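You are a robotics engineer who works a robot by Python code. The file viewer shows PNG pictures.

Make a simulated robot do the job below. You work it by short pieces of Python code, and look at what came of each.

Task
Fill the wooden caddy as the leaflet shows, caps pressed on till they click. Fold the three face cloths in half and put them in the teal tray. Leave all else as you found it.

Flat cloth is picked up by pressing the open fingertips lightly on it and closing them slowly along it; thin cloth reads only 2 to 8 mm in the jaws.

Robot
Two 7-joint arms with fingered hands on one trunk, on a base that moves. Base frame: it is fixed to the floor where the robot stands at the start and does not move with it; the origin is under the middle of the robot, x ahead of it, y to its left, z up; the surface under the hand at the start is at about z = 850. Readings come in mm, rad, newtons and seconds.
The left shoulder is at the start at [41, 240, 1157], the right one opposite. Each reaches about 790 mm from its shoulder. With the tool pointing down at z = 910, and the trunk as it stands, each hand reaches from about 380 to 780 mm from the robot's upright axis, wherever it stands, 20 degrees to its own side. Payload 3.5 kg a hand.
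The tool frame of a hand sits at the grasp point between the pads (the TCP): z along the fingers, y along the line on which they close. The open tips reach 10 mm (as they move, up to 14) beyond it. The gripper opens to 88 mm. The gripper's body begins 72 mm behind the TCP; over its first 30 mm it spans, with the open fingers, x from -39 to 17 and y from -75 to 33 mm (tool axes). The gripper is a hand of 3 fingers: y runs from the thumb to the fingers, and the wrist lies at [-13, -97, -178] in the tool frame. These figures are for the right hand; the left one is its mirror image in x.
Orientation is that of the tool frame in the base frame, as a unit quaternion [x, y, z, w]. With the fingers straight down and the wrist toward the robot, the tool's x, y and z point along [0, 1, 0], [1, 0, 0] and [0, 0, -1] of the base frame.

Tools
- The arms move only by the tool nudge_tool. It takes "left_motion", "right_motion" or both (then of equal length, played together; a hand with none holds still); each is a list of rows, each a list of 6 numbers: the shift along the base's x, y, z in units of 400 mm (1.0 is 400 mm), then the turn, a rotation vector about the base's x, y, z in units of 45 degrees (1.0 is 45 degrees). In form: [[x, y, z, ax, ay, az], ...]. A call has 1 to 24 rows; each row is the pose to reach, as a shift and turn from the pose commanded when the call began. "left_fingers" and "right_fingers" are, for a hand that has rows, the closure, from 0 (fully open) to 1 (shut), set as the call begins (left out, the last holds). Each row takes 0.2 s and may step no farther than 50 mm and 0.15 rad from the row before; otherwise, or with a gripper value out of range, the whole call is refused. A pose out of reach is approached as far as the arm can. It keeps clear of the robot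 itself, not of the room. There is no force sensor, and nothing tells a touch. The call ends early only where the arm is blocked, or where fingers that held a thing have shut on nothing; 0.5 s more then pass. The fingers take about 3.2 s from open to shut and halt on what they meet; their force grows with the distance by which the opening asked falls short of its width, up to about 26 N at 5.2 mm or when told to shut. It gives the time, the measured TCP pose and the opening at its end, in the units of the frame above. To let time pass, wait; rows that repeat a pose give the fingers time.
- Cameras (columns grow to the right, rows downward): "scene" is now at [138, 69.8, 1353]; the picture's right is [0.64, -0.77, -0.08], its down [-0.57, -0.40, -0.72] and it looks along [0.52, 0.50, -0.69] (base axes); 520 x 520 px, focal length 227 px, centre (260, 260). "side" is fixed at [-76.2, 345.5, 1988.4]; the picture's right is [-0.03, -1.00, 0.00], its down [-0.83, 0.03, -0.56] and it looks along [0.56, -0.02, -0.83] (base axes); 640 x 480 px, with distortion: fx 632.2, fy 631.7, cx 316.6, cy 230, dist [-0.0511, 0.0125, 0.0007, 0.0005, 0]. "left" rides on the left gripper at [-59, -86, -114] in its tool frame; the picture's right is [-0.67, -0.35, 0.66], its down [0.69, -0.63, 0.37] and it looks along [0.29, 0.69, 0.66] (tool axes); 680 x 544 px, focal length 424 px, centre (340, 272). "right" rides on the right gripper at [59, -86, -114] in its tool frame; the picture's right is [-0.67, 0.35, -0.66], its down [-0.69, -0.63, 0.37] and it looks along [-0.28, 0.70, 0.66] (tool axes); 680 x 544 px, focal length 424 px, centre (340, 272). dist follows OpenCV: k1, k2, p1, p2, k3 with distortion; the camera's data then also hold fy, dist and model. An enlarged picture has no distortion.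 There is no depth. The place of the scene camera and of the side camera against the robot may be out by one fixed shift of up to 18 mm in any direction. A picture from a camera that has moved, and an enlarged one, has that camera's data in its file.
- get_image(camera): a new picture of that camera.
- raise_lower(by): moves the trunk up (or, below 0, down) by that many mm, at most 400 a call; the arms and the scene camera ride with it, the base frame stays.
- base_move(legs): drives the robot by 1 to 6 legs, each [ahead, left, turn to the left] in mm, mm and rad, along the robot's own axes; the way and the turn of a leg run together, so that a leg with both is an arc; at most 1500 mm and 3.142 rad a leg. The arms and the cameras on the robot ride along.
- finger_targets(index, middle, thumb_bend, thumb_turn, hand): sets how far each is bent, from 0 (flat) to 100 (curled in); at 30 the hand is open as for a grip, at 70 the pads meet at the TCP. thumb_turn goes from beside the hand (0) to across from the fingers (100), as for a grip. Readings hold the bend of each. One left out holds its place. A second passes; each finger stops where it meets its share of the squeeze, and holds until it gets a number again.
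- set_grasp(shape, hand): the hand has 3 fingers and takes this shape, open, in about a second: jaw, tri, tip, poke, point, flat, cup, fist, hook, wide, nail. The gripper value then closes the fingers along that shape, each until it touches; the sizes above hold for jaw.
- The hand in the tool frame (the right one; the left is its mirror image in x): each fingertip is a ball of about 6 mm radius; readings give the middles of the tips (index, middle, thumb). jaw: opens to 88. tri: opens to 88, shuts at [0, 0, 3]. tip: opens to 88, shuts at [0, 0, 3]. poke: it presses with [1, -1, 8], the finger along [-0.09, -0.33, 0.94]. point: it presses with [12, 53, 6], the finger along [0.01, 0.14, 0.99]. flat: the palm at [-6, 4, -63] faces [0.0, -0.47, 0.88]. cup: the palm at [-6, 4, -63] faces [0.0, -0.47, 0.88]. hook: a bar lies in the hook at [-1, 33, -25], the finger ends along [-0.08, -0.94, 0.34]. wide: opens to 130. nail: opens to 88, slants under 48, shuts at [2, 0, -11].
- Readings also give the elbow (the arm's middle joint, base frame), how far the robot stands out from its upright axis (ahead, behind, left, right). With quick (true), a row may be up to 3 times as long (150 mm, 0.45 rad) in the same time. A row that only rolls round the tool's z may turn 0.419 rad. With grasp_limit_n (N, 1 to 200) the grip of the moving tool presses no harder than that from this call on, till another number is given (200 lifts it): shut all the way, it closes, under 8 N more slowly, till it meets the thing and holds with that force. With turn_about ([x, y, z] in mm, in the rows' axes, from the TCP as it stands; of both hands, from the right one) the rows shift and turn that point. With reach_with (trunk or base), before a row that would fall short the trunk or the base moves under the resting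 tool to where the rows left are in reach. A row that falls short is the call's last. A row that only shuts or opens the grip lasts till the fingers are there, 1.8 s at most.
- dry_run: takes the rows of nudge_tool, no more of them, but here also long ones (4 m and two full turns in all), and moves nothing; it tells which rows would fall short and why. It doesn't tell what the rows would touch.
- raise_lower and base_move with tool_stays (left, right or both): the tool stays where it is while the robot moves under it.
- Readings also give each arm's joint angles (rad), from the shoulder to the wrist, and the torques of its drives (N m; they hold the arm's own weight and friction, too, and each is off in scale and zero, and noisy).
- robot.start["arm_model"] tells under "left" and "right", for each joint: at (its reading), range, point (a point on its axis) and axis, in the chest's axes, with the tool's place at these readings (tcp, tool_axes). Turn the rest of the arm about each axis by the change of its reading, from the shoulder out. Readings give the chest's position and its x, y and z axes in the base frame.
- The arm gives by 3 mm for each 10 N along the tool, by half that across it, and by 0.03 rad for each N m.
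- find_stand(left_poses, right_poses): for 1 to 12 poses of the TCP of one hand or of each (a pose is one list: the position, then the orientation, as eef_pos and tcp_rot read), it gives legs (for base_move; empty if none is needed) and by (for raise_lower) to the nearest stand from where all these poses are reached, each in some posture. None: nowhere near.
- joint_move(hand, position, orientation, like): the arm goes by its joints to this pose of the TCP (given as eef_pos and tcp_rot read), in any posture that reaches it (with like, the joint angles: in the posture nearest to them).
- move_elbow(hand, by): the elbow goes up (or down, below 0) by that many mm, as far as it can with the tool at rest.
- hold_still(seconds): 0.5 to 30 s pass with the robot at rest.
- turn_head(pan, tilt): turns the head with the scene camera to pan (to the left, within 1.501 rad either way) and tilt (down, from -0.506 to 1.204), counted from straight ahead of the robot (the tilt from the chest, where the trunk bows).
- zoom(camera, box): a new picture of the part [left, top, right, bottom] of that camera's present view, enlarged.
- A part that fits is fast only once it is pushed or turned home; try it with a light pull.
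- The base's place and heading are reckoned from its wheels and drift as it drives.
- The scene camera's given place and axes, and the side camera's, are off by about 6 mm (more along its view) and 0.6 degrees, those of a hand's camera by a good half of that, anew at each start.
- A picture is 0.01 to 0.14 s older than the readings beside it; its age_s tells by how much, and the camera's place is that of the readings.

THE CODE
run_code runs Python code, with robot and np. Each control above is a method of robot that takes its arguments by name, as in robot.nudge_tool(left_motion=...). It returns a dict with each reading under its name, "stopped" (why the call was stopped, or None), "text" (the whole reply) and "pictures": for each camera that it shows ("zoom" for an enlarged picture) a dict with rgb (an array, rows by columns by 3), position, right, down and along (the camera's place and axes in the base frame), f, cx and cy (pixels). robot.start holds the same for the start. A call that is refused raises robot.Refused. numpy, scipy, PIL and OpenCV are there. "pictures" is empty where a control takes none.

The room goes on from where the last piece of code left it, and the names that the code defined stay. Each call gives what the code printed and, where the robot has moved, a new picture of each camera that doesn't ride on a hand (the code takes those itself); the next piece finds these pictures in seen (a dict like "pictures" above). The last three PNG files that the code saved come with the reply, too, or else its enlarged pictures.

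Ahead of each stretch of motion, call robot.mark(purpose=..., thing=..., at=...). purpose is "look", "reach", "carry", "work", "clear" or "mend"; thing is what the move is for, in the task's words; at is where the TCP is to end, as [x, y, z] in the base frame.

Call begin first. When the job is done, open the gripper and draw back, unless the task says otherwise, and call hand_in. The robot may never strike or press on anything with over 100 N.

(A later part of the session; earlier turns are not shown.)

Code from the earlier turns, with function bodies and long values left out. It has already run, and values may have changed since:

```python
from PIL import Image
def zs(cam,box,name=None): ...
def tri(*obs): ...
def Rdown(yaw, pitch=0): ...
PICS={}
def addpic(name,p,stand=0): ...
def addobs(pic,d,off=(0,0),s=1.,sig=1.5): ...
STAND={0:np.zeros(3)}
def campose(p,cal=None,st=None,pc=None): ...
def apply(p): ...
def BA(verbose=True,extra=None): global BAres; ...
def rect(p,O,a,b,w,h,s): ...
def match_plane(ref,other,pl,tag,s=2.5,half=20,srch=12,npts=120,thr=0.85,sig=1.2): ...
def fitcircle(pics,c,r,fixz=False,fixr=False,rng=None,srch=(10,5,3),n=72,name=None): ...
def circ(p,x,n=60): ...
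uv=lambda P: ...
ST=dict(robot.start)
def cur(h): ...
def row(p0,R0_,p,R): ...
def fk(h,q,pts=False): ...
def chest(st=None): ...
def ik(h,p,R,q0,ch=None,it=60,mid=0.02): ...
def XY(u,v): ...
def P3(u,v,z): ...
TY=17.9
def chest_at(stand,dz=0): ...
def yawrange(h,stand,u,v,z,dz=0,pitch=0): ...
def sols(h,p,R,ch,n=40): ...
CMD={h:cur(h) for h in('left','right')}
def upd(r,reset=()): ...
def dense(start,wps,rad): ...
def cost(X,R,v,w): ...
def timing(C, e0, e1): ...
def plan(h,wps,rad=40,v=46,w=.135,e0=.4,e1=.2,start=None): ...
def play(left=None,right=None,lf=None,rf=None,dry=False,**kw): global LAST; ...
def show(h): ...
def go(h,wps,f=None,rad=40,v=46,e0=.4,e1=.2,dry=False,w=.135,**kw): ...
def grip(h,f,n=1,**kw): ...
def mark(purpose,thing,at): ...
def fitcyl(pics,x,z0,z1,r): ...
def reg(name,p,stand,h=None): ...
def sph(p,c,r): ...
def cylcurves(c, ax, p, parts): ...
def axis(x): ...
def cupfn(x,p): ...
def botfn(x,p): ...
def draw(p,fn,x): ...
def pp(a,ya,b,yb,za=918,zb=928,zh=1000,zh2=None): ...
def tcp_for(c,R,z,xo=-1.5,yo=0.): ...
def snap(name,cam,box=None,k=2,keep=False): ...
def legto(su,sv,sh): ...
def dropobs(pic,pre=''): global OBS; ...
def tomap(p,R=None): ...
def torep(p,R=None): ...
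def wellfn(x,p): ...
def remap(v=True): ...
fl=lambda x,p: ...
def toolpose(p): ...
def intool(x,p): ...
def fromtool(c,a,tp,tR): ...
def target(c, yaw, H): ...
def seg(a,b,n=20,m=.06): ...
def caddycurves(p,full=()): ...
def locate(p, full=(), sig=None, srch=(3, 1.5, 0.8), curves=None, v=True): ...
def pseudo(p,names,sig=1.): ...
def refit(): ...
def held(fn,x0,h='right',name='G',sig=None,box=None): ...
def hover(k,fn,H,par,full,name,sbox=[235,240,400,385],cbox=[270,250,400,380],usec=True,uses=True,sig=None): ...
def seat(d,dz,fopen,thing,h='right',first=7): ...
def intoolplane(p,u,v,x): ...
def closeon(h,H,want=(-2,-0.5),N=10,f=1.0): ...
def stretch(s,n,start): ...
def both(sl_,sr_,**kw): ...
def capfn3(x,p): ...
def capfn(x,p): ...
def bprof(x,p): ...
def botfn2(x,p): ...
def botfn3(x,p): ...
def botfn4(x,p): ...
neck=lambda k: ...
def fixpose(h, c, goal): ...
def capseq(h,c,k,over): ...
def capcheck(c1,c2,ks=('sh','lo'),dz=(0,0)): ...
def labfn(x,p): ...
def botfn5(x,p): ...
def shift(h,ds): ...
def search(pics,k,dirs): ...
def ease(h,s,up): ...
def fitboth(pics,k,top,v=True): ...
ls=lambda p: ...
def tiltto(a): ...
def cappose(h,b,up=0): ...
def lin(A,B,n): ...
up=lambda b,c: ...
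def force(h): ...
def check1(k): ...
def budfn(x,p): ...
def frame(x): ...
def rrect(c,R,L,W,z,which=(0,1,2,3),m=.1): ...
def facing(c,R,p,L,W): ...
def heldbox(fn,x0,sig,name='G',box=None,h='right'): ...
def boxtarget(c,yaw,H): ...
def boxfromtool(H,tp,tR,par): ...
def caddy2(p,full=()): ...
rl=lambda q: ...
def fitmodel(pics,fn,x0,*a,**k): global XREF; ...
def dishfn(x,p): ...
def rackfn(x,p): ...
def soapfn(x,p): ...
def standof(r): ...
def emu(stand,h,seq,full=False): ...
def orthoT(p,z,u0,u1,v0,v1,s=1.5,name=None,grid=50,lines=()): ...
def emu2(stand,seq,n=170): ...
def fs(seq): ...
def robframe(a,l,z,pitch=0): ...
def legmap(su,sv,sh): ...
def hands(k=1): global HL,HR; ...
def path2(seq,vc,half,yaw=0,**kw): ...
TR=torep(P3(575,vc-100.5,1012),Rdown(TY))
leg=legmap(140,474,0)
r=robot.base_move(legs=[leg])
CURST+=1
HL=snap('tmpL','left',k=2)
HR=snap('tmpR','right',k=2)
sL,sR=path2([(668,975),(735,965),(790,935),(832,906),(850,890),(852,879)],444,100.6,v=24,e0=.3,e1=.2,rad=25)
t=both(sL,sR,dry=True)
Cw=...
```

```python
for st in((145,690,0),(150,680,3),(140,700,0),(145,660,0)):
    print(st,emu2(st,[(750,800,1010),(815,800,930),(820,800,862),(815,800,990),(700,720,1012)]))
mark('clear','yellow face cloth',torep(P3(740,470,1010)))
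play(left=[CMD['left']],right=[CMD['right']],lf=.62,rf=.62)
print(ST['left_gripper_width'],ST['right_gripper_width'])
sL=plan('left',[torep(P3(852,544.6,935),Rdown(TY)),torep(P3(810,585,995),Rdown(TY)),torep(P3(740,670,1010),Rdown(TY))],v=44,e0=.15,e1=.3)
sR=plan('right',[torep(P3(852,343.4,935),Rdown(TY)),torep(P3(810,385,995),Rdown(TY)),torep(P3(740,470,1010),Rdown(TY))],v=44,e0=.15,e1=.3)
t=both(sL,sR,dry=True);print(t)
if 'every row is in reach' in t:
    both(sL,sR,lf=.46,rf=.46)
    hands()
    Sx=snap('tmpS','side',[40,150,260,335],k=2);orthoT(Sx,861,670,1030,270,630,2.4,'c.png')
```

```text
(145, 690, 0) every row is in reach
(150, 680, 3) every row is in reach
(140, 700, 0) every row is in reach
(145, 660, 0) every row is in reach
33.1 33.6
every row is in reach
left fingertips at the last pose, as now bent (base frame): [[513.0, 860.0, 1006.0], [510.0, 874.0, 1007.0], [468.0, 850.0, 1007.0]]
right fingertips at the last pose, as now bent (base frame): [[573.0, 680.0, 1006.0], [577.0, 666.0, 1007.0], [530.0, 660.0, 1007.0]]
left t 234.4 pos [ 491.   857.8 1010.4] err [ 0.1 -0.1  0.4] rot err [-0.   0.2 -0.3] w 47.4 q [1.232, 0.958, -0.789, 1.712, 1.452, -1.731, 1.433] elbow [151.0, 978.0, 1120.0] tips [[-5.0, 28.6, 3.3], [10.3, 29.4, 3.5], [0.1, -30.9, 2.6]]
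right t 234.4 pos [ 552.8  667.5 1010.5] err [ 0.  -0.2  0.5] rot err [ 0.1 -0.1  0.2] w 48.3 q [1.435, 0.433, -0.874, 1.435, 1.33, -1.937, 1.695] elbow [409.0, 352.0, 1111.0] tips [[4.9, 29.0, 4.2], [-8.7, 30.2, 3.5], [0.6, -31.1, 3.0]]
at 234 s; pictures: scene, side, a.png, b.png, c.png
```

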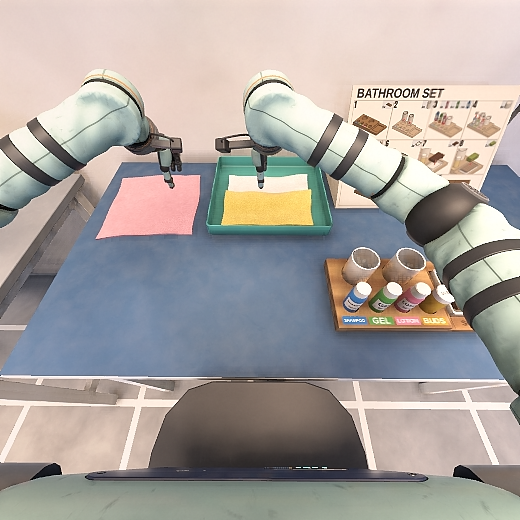

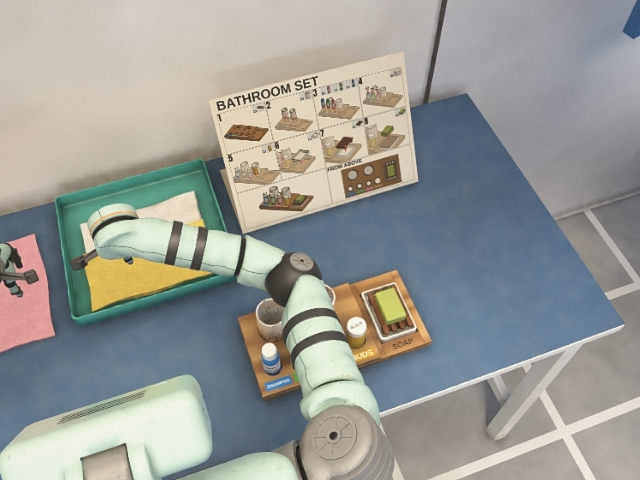

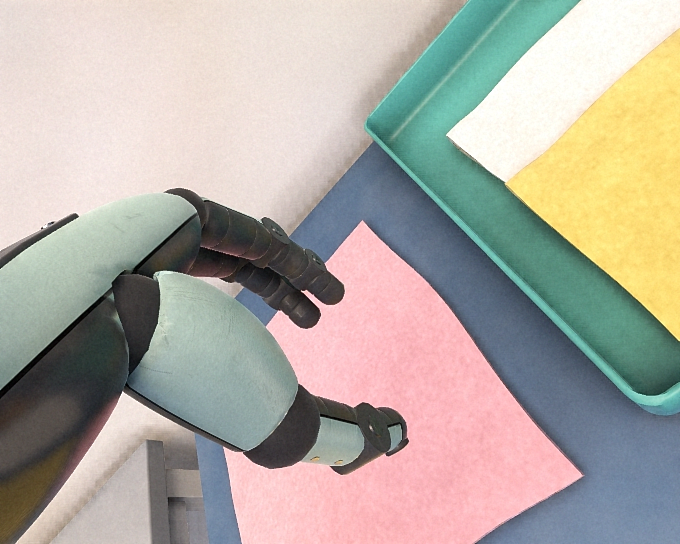

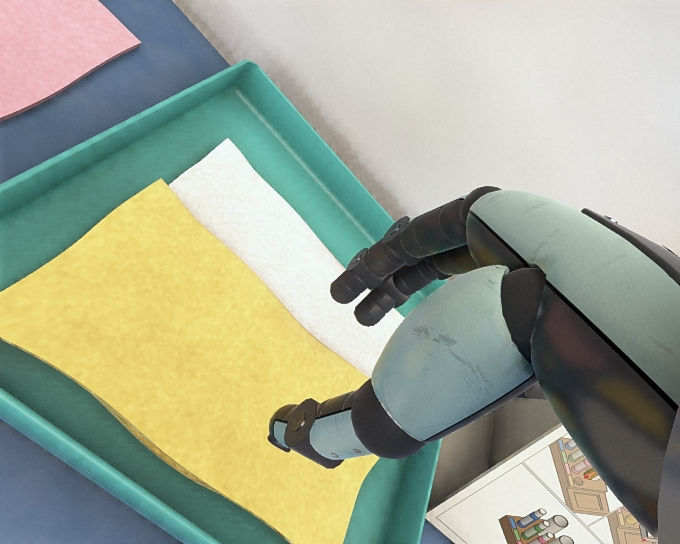

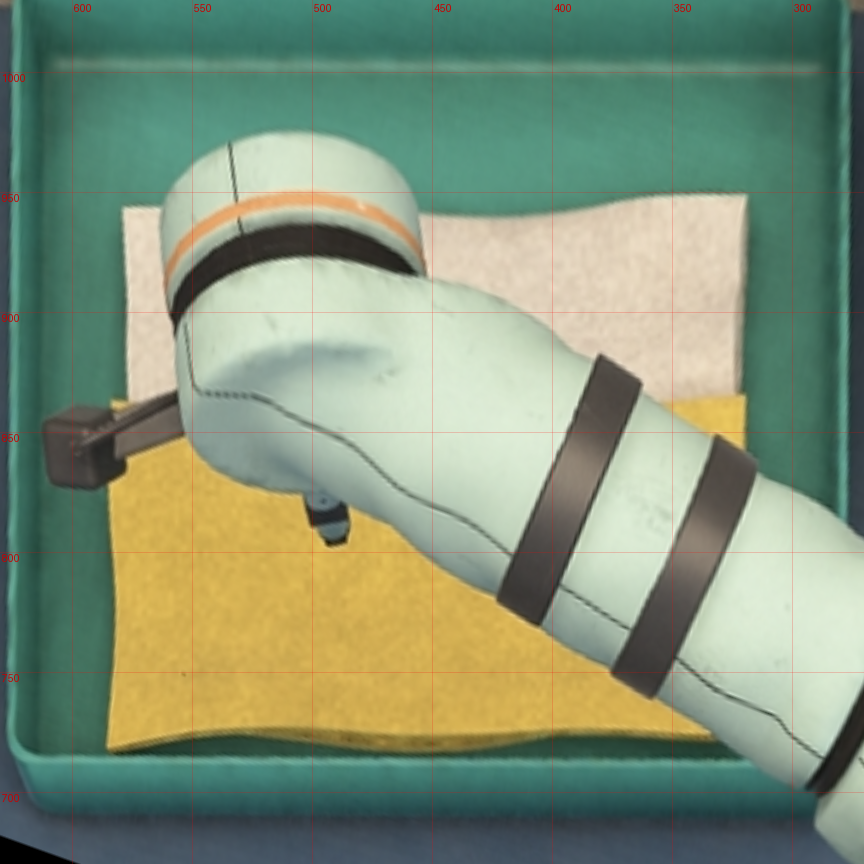

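```python
HL=snap('tmpL','left',[400,0,680,260],k=2);HR=snap('tmpR','right',[100,100,420,380],k=2)
Image.fromarray(HL['rgb']).save('a.png');Image.fromarray(HR['rgb']).save('b.png')
Cw=snap('tmpC','scene',[200,150,340,240],k=4);Image.fromarray(Cw['rgb']).save('c.png')
print(HL['rgb'].shape,HR['rgb'].shape,Cw['rgb'].shape)
```

```text
(520, 560, 3) (560, 640, 3) (360, 560, 3)
at 234 s; pictures: a.png, b.png, c.png
```

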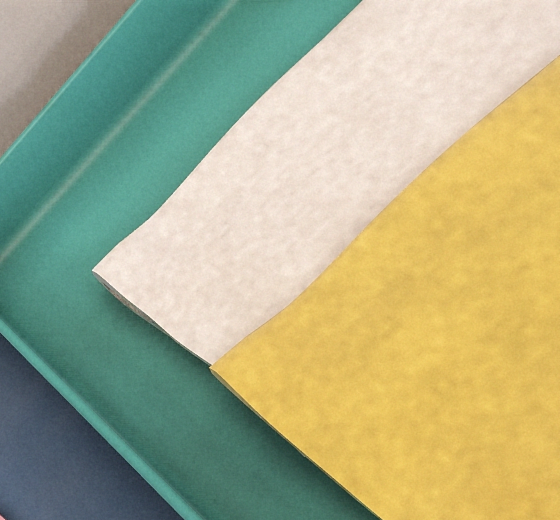

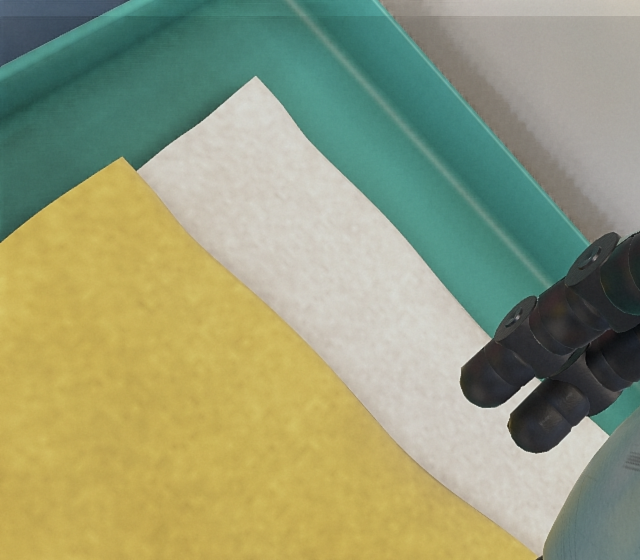

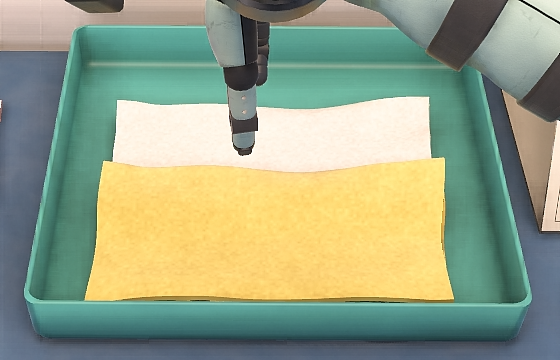

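```python
for n,a,b in(('white crease L',(HL,92,270),(HR,256,76)),('yellow crease L',(HL,210,368),(HR,122,157))):
    X,e=tri(a,b)[:2];print(n,uv(X),X[2],e)
a=zs('left',[435,120,545,210],'a.png')
b=zs('side',[170,175,230,290],'b.png')
c=zs('left',[500,170,680,350],'c.png')
```

```text
white crease L [936.  570.2] 872.6248211982055 [0.1, 0.1]
yellow crease L [849.8 574. ] 880.4745047920192 [0.0, 0.0]
at 234 s; pictures: a.png, b.png, c.png
```

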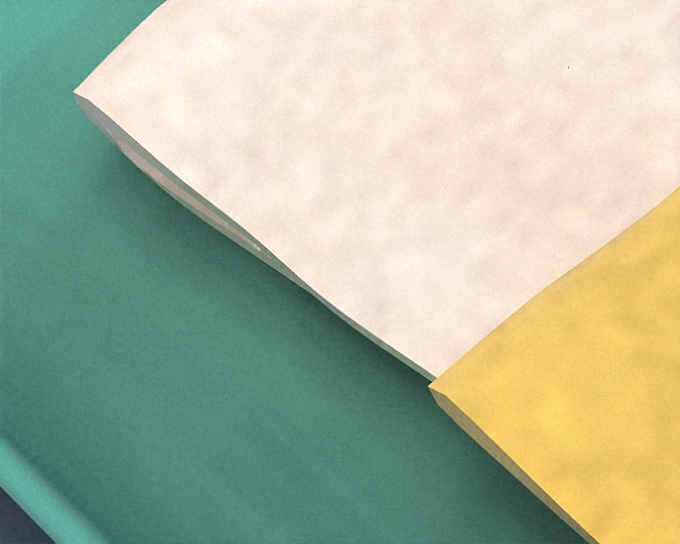

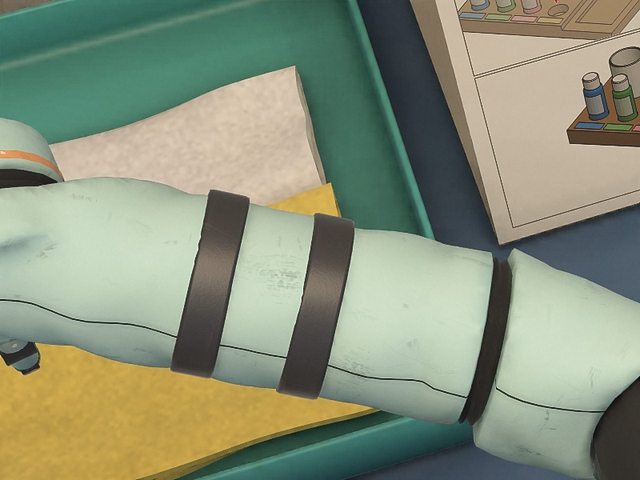

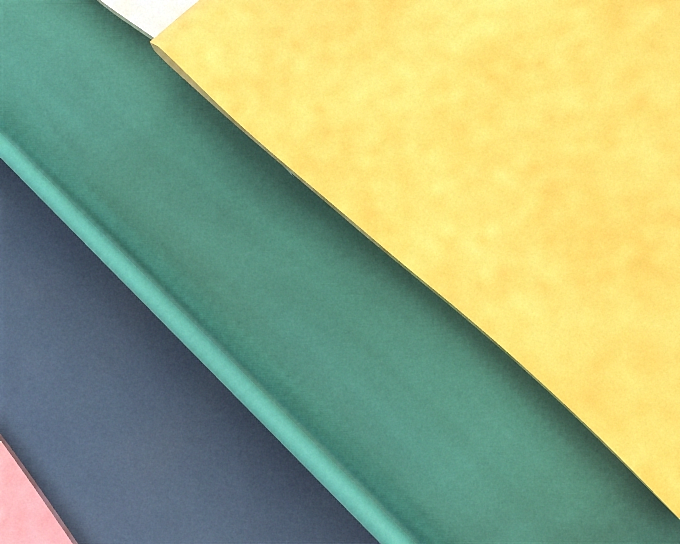

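```python
orthoT(PICS['L6'],866,790,1000,400,630,4,'a.png',grid=0);orthoT(PICS['R14'],866,790,1000,400,630,4,'b.png',grid=0)
HL=snap('tmpL','left',[400,0,680,260],k=2);orthoT(HL,866,790,1000,400,630,4,'c.png',grid=0)
```

```text
at 234 s; pictures: a.png, b.png, c.png
```

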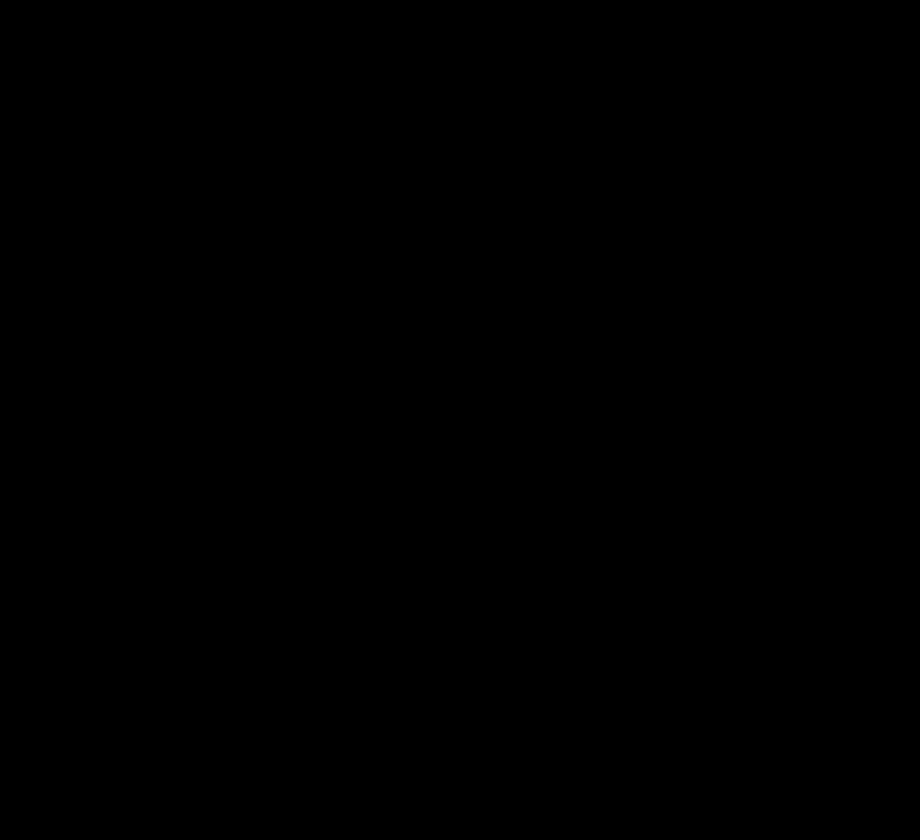

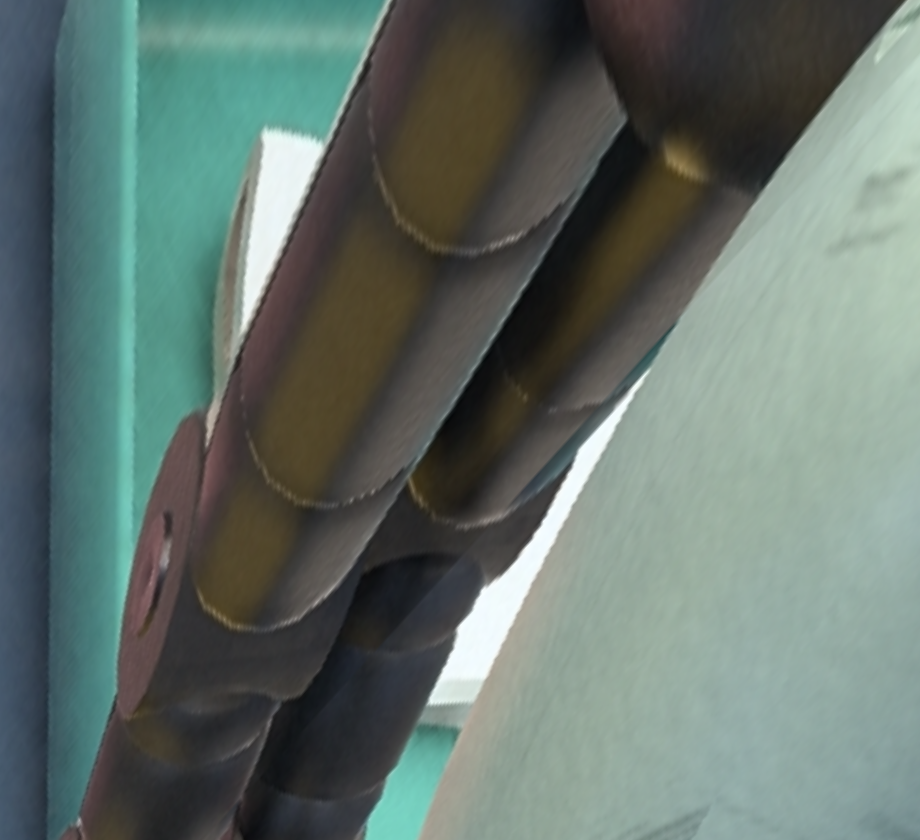

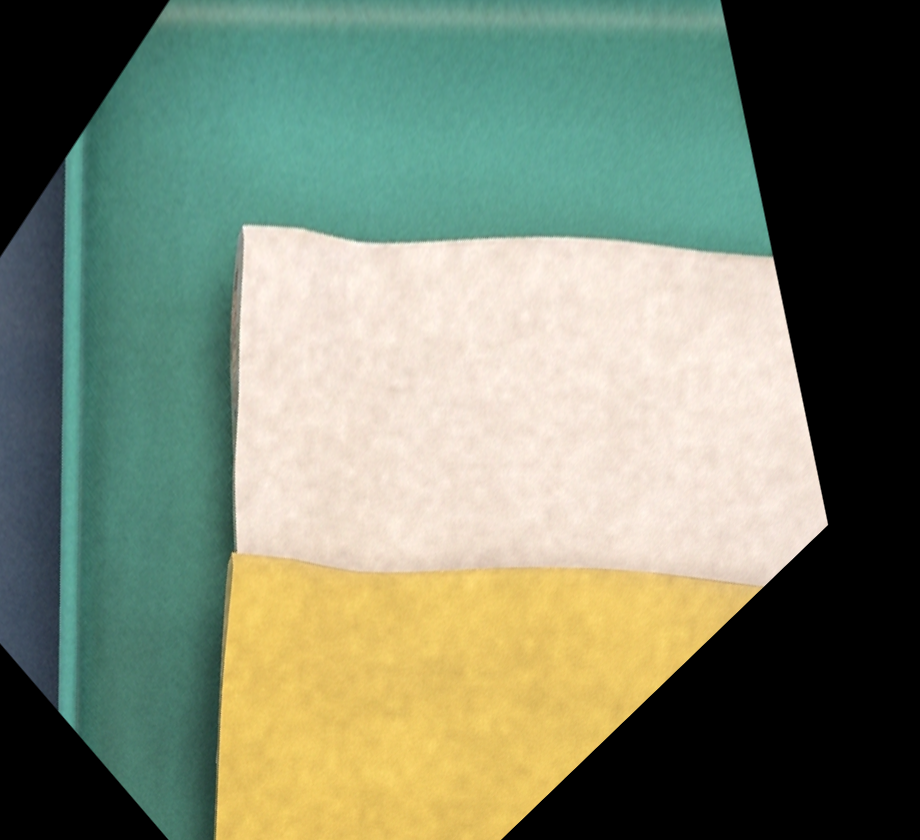

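```python
leg=legmap(145,688,0);print(leg)
mark('reach','pink face cloth',torep(P3(745,690,1010)))
r=robot.base_move(legs=[leg]);upd(r,reset=('left','right'))
CURST+=1;STAND[CURST]=STAND[CURST-1].copy()
print(ST['robot x, y, heading']);show('left');show('right')
print(uv(tomap(cur('left')[0])),uv(tomap(cur('right')[0])))
HL=snap('tmpL','left',k=2);HR=snap('tmpR','right',k=2)
orthoT(HL,854.5,640,1040,600,1000,2,'a.png');orthoT(HR,854.5,640,1040,600,1000,2,'b.png')
Sx=snap('S8','side',[40,150,260,335],k=3);orthoT(Sx,864,670,1030,270,630,2.4,'c.png')
```

```text
[0.7446606023735546, 212.1943053295956, 0.008176552415746108]
[-81.8, 685.6, 0.321]
left t 236.6 pos [ 423.1 1061.9 1009.6] err [0. 0. 0.] rot err [0. 0. 0.] w 47.4 q [1.23, 0.958, -0.789, 1.71, 1.45, -1.73, 1.431] elbow [82.0, 1177.0, 1119.0] tips [[-5.0, 28.6, 3.3], [10.3, 29.4, 3.5], [0.1, -30.9, 2.6]]
right t 236.6 pos [ 486.5  872.3 1010.5] err [0. 0. 0.] rot err [0. 0. 0.] w 48.3 q [1.435, 0.431, -0.876, 1.435, 1.33, -1.937, 1.695] elbow [347.0, 554.0, 1111.0] tips [[4.9, 29.0, 4.2], [-8.7, 30.2, 3.5], [0.6, -31.1, 3.0]]
[738.5 884.9] [740.2 685. ]
at 237 s; pictures: scene, side, a.png, b.png, c.png
```

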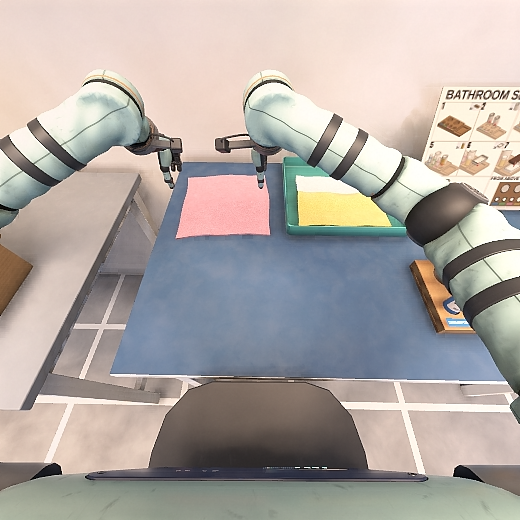

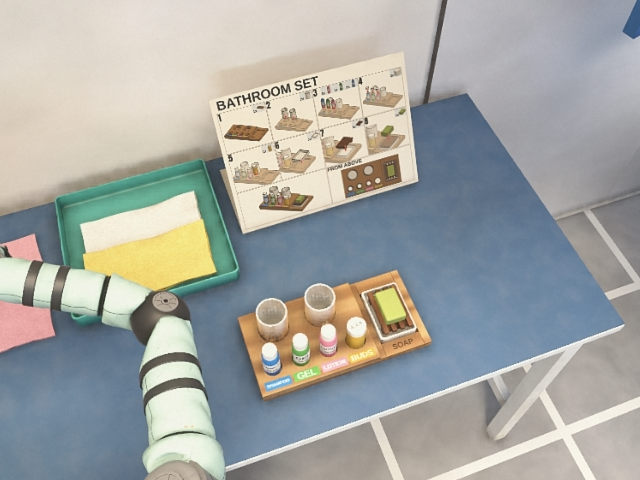

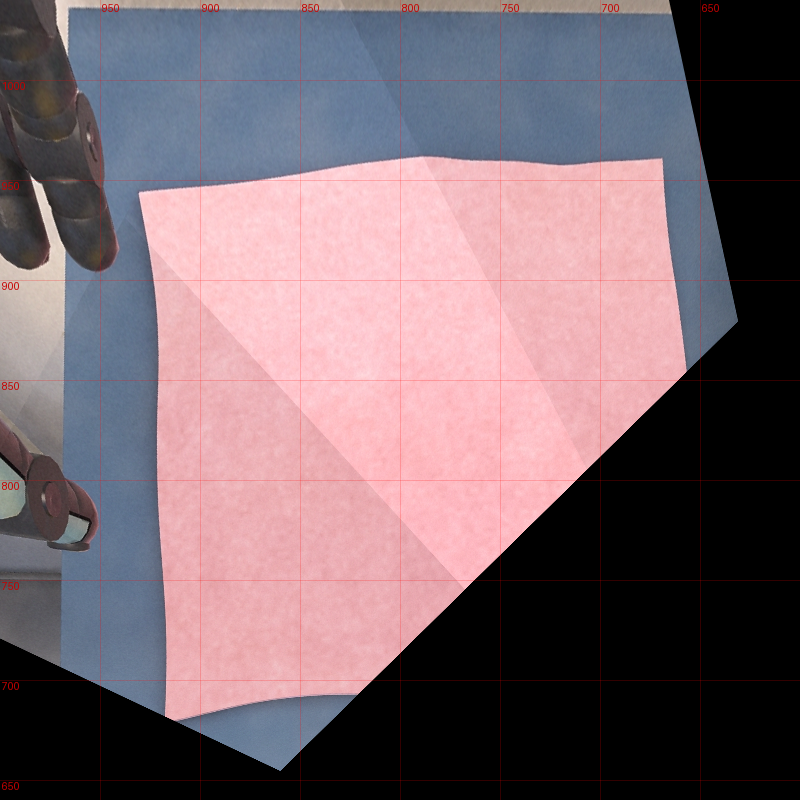

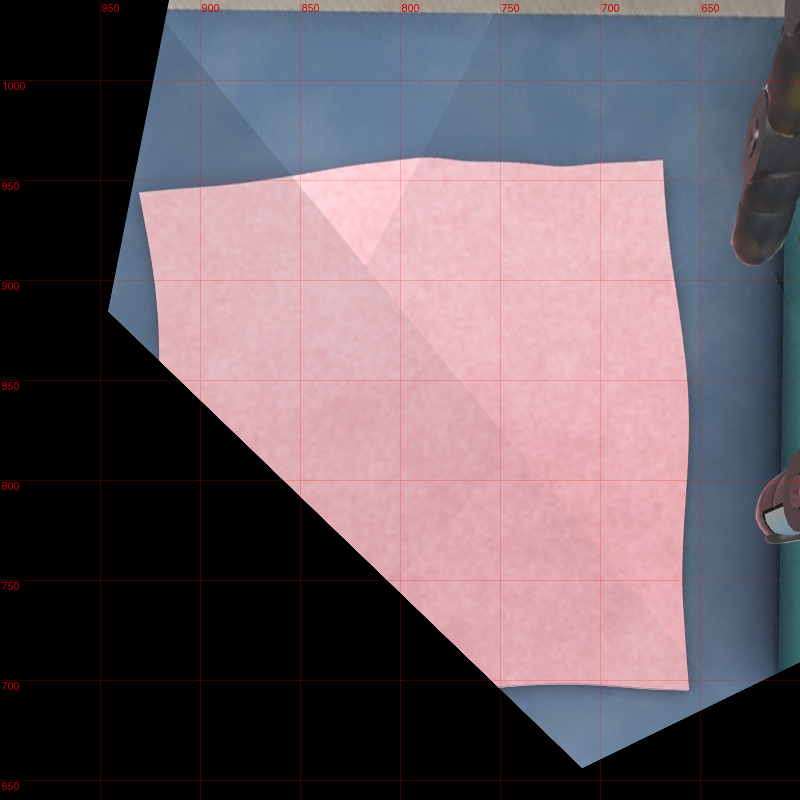

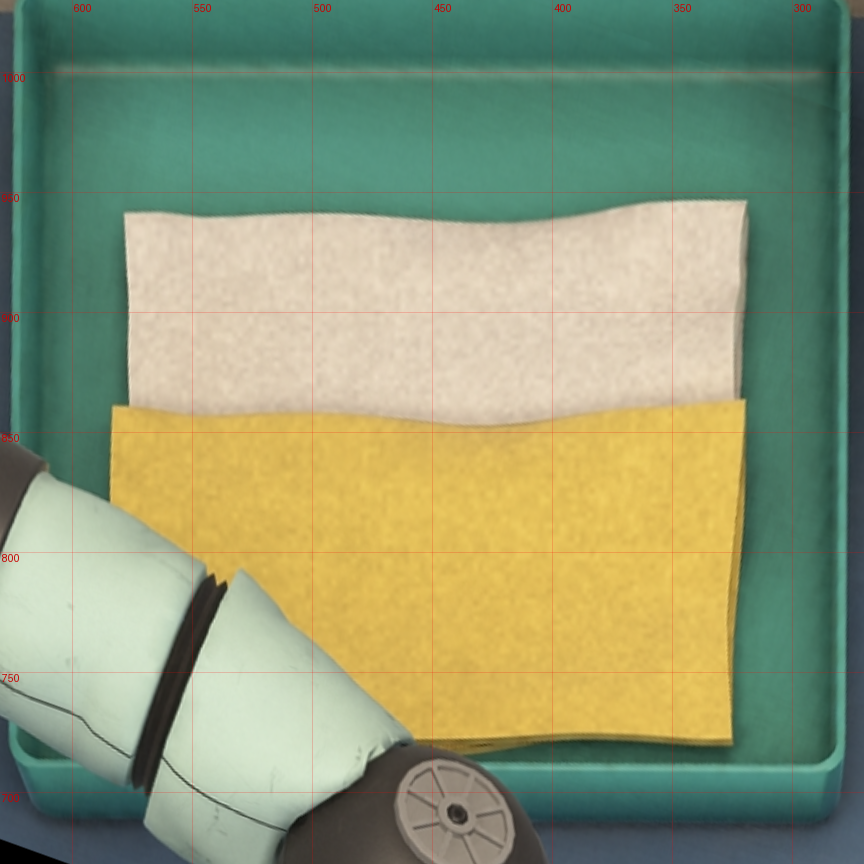

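```python
GL=torep(P3(815.3,889,861.5),Rdown(TY+3.5));GR=torep(P3(827.2,689,861.5),Rdown(TY+3.5))
sL=plan('left',[(GL[0]+[0,0,50],GL[1]),GL],e1=.08);sR=plan('right',[(GR[0]+[0,0,50],GR[1]),GR],e1=.08)
t=both(sL,sR,dry=True);print(t)
if 'every row is in reach' in t:
    mark('reach','pink face cloth',GR[0])
    both(sL,sR)
    hands()
```

```text
every row is in reach
left fingertips at the last pose, as now bent (base frame): [[524.0, 1094.0, 859.0], [519.0, 1108.0, 859.0], [466.0, 1077.0, 859.0]]
right fingertips at the last pose, as now bent (base frame): [[593.0, 917.0, 858.0], [600.0, 904.0, 858.0], [539.0, 890.0, 858.0]]
left t 238.4 pos [ 495.  1087.3  863.1] err [ 0.2 -2.2  1.6] rot err [0.2 0.1 0.1] w 47.7 q [1.133, 0.674, -0.869, 1.189, 1.059, -1.293, 1.152] elbow [117.0, 1123.0, 1052.0] tips [[-4.9, 30.3, 2.6], [10.3, 29.4, 3.5], [-0.2, -30.3, 3.3]]
right t 238.4 pos [569.1 901.4 862.8] err [ 1.1 -1.6  1.3] rot err [-0.1 -0.1  0.1] w 48.5 q [1.4, 0.154, -0.962, 0.656, 0.974, -1.182, 1.115] elbow [310.0, 623.0, 1076.0] tips [[5.3, 29.2, 2.5], [-8.7, 30.2, 3.5], [0.6, -31.1, 3.0]]
at 238 s; pictures: scene, side, a.png, b.png
```

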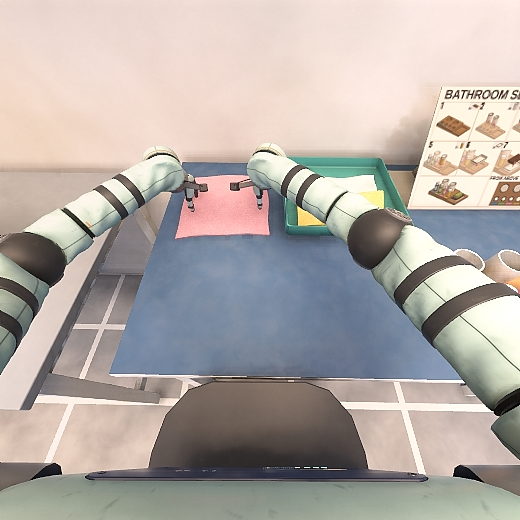

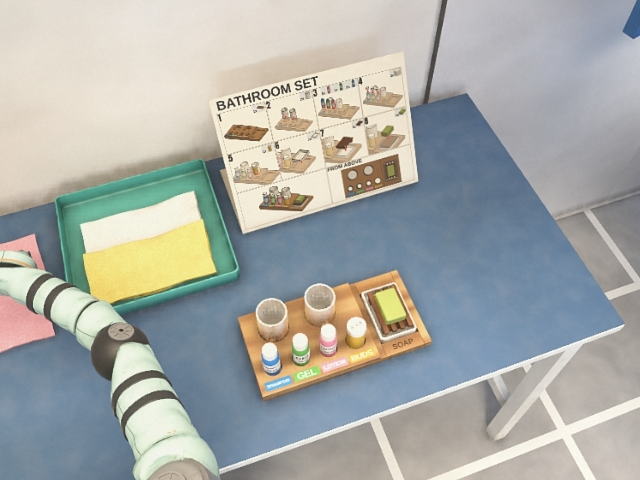

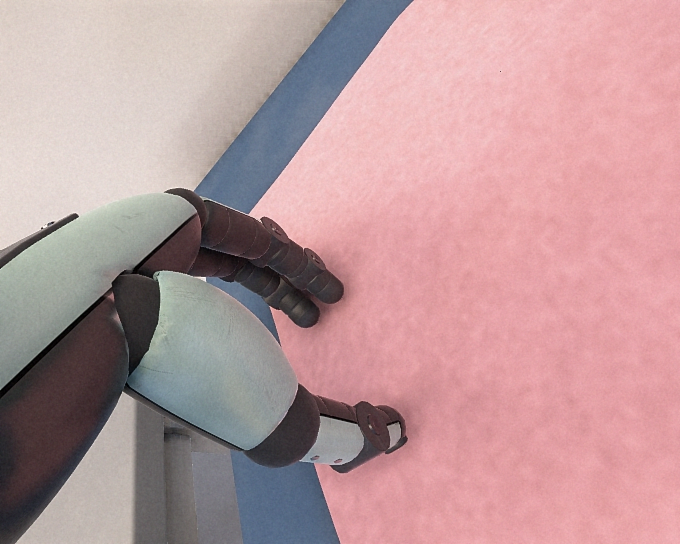

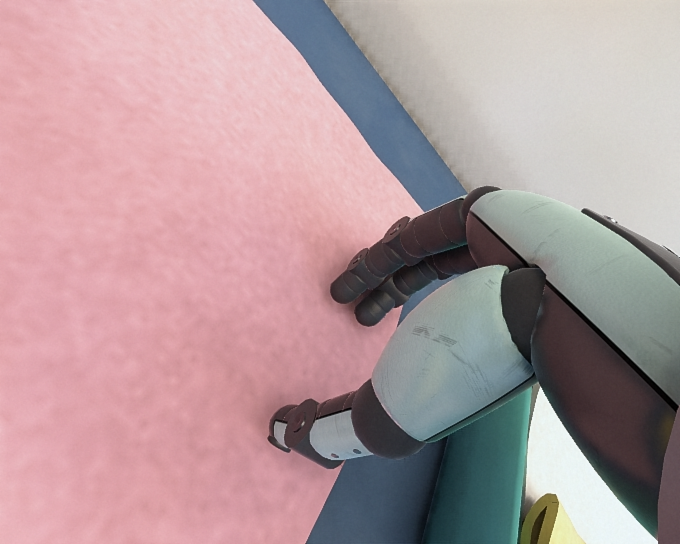

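```python
mark('reach','pink face cloth',GR[0])
play(left=[CMD['left']]*2,right=[CMD['right']]*2,lf=1,rf=1,grasp_limit_n=20)
show('left');show('right')
a=zs('left',[260,240,480,460],'a.png');b=zs('right',[200,240,420,460],'b.png')
Cw=snap('tmpC','scene',[160,150,300,260],k=4);orthoT(Cw,854.5,640,1040,600,1000,2,'c.png')
```

```text
left t 241.7 pos [ 494.9 1087.2  863.2] err [ 0.1 -2.3  1.7] rot err [0.2 0.1 0.1] w 0.0 q [1.133, 0.674, -0.869, 1.187, 1.061, -1.295, 1.152] elbow [117.0, 1122.0, 1052.0] tips [[-5.1, 0.7, 3.1], [6.4, 1.9, 3.5], [0.3, -10.5, 2.4]]
right t 241.7 pos [569.1 901.6 863. ] err [ 1.1 -1.4  1.5] rot err [-0.  -0.3  0.1] w 1.3 q [1.4, 0.152, -0.962, 0.654, 0.972, -1.18, 1.115] elbow [310.0, 623.0, 1076.0] tips [[8.1, 7.4, 2.8], [-8.0, 7.1, 3.9], [1.9, -6.2, 2.5]]
at 242 s; pictures: scene, side, a.png, b.png, c.png
```

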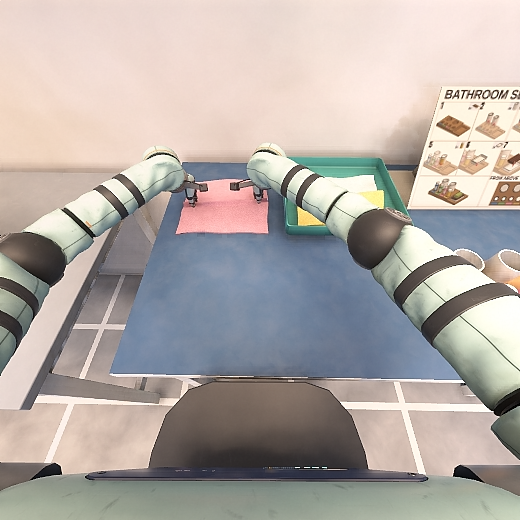

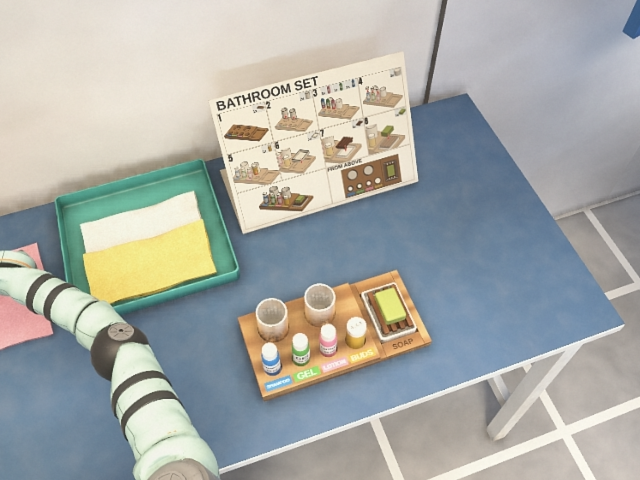

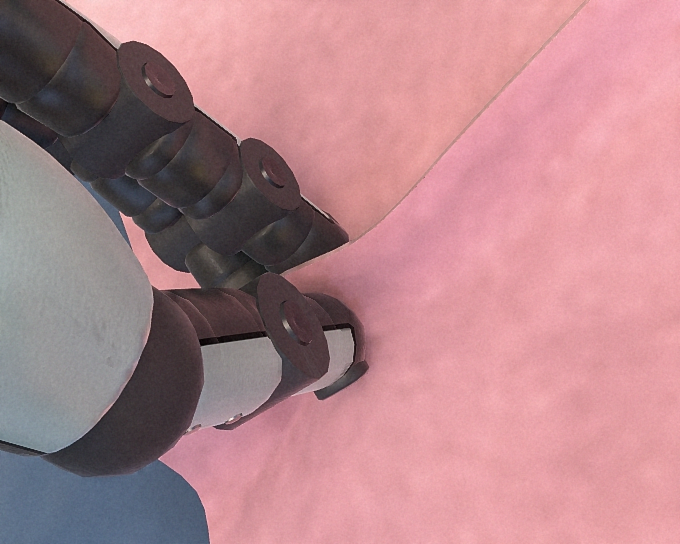

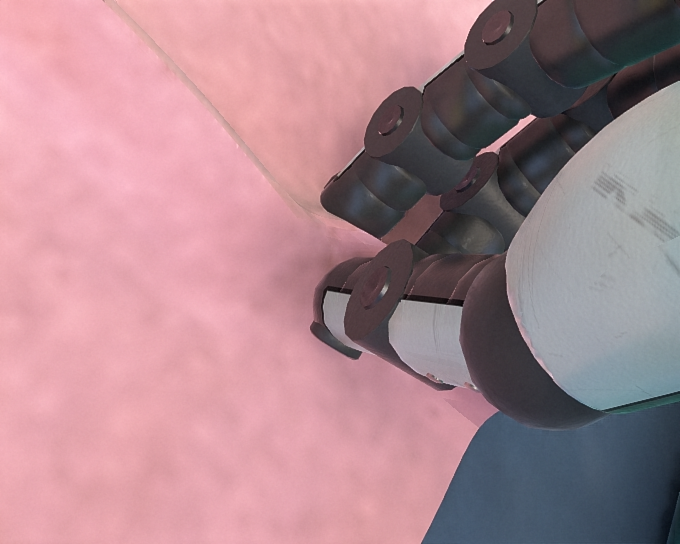

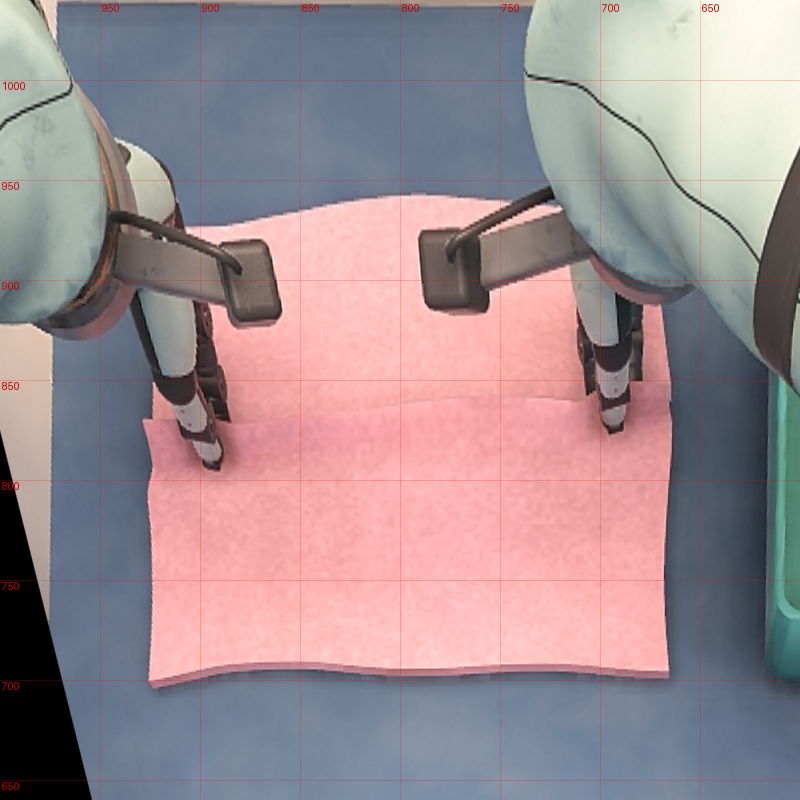

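```python
x,y,t=ST['robot x, y, heading'];b=uv(tomap([x,y,0]));print('base',b,np.degrees(t+STAND[CURST][2]/1000)-TY)
print(emu2((182,470,0),[(620,449,1010),(665,449,975),(735,449,965),(790,449,938),(850,449,915),(885,449,902),(897,449,890),(897,449,940)]))
vc=b[1]-22
TL=torep(P3(590,vc+100.4,1012),Rdown(TY));TR=torep(P3(590,vc-100.4,1012),Rdown(TY))
ML=(CMD['left'][0]+[0,0,150],CMD['left'][1]);MR=(CMD['right'][0]+[0,0,150],CMD['right'][1])
M2L=torep(P3(700,vc+170.4,1015),Rdown(TY+1));M2R=torep(P3(703.5,vc-30.4,1015),Rdown(TY+1))
sL=plan('left',[ML,TL],v=30,e0=.12,e1=.3);sR=plan('right',[MR,TR],v=30,e0=.12,e1=.3)
n=max(len(sL),len(sR));A=stretch(sL,n,CMD['left']);B=stretch(sR,n,CMD['right'])
print([round(float(np.linalg.norm(a[0]-b_[0])),1) for a,b_ in zip(A,B)],[round(a[0][2]-b_[0][2]) for a,b_ in zip(A,B)],[round(a[0][2]) for a in A])
t=both(sL,sR,dry=True);print(t)
D=[np.linalg.norm(a[0]-b_[0]) for a,b_ in zip(A,B)]
if 'every row is in reach' in t and max(D)<202.5:
    mark('work','pink face cloth',TR[0]);both(sL,sR)
    hands()
    Cw=snap('tmpC','scene',[150,170,370,390],k=2);Image.fromarray(Cw['rgb']).save('c.png')
```

```text
base [142.  683.1] 0.2763631892803211
every row is in reach
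[200.4, 200.4, 200.4, 200.4, 200.4, 200.7, 201.7, 201.7, 201.6, 201.5, 201.3, 201.2, 201.1, 201.0, 200.9, 200.8, 200.8] [0, 0, -1, -2, -3, -3, -2, 0, 0, 0, 0, 0, 0, 0, 0, 0, 0] [865, 878, 901, 929, 957, 985, 1007, 1012, 1012, 1012, 1012, 1012, 1012, 1012, 1012, 1012, 1012]
every row is in reach
left fingertips at the last pose, as now bent (base frame): [[323.0, 892.0, 1009.0], [320.0, 903.0, 1009.0], [310.0, 894.0, 1009.0]]
right fingertips at the last pose, as now bent (base frame): [[386.0, 717.0, 1009.0], [392.0, 701.0, 1009.0], [376.0, 705.0, 1010.0]]
left t 246.2 pos [ 320.6  897.  1012.2] err [ 0.6 -1.5  0.2] rot err [0.1 0.1 0.1] w 0.0 q [1.436, 0.855, -1.044, 2.213, 1.686, -2.147, 2.285] elbow [125.0, 1145.0, 1151.0] tips [[-5.1, 0.7, 3.1], [6.4, 1.9, 3.5], [0.3, -10.5, 2.4]]
right t 246.2 pos [ 382.7  706.7 1012.1] err [ 0.6 -0.8  0.1] rot err [ 0.2  0.  -0.2] w 1.1 q [1.257, 0.956, -0.862, 2.283, 1.682, -2.18, 2.169] elbow [342.0, 389.0, 1122.0] tips [[8.6, 6.6, 3.1], [-8.0, 7.1, 3.9], [1.9, -6.2, 2.5]]
at 247 s; pictures: scene, side, a.png, b.png, c.png
```

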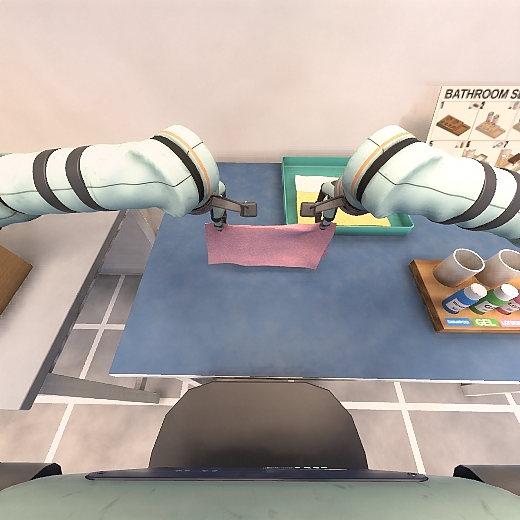

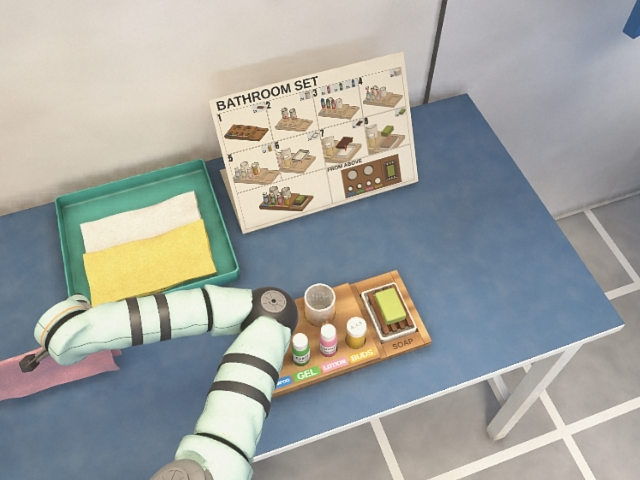

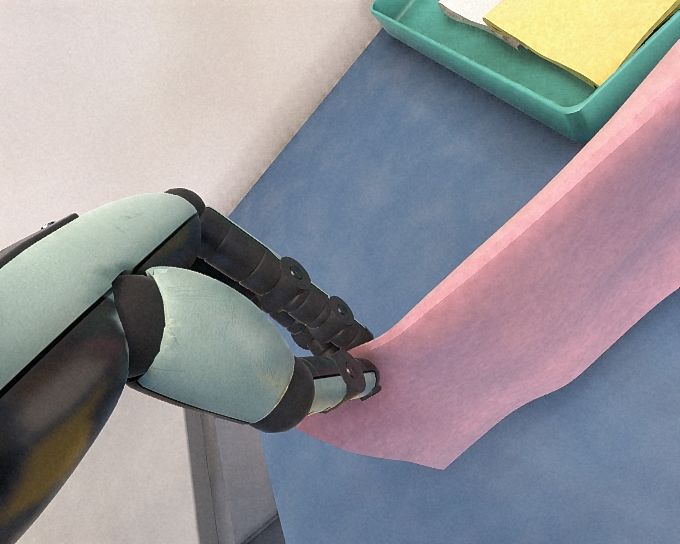

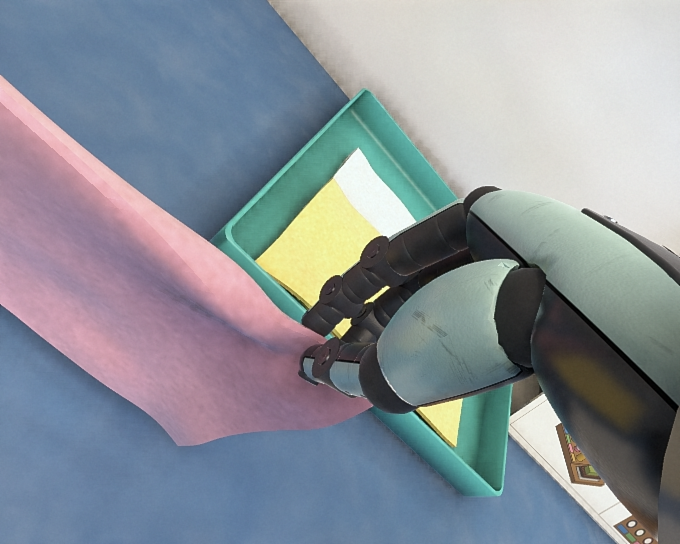

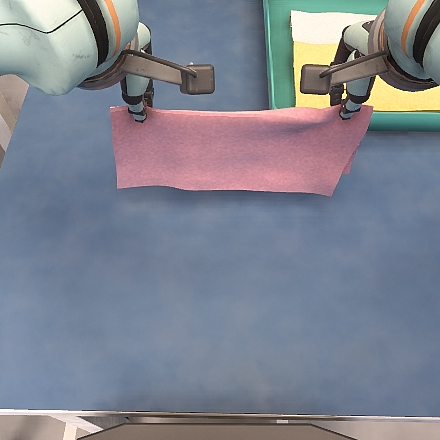

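```python
a=zs('left',[430,0,630,110],'a.png');b=zs('right',[170,240,420,460],'b.png')
c=zs('side',[0,320,150,430],'c.png')
for a_,b_ in(((HL,444,469),(Cw,118,188)),((HR,180,446),(Cw,331,196))):
    X,e=tri(a_,b_)[:2];print(uv(X),X[2],e)
print(uv(tomap(cur('left')[0])),uv(tomap(cur('right')[0])))
```

```text
[585.  810.9] 876.1603239223108 [1.4, 1.4]
[575.4 551. ] 877.8593704960997 [3.3, 3.3]
[590.1 759.8] [590.3 559.6]
at 249 s; pictures: a.png, b.png, c.png
```

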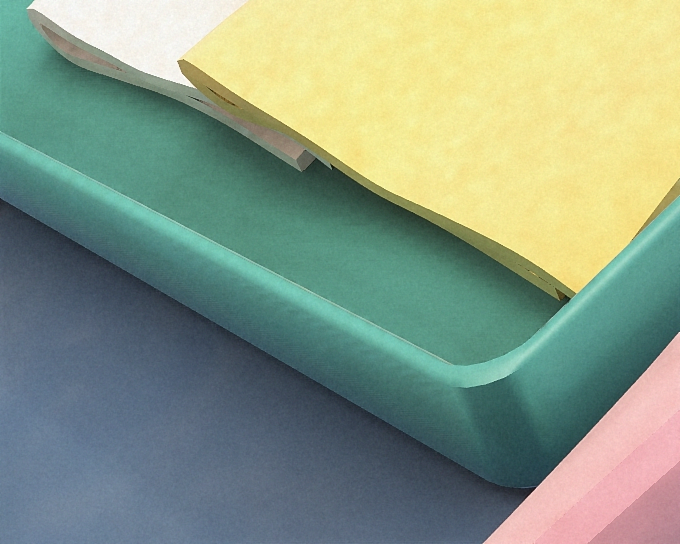

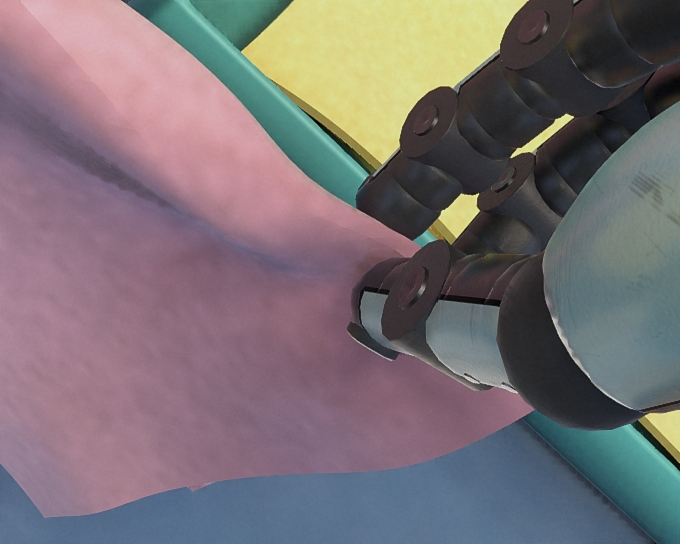

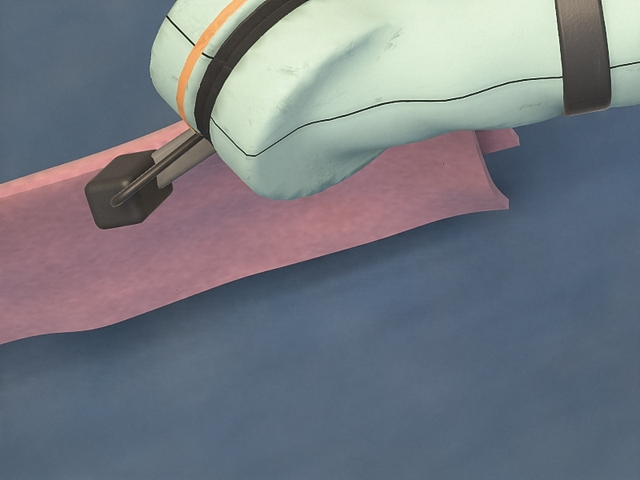

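```python
HR=snap('tmpR','right',[120,330,420,500],k=3);Image.fromarray(HR['rgb']).save('a.png')
Sx=snap('tmpS','side',[0,330,140,420],k=5);Image.fromarray(Sx['rgb']).save('b.png')
Cw=snap('tmpC','scene',[195,205,345,285],k=5);Image.fromarray(Cw['rgb']).save('c.png')
```

```text
at 249 s; pictures: a.png, b.png, c.png
```

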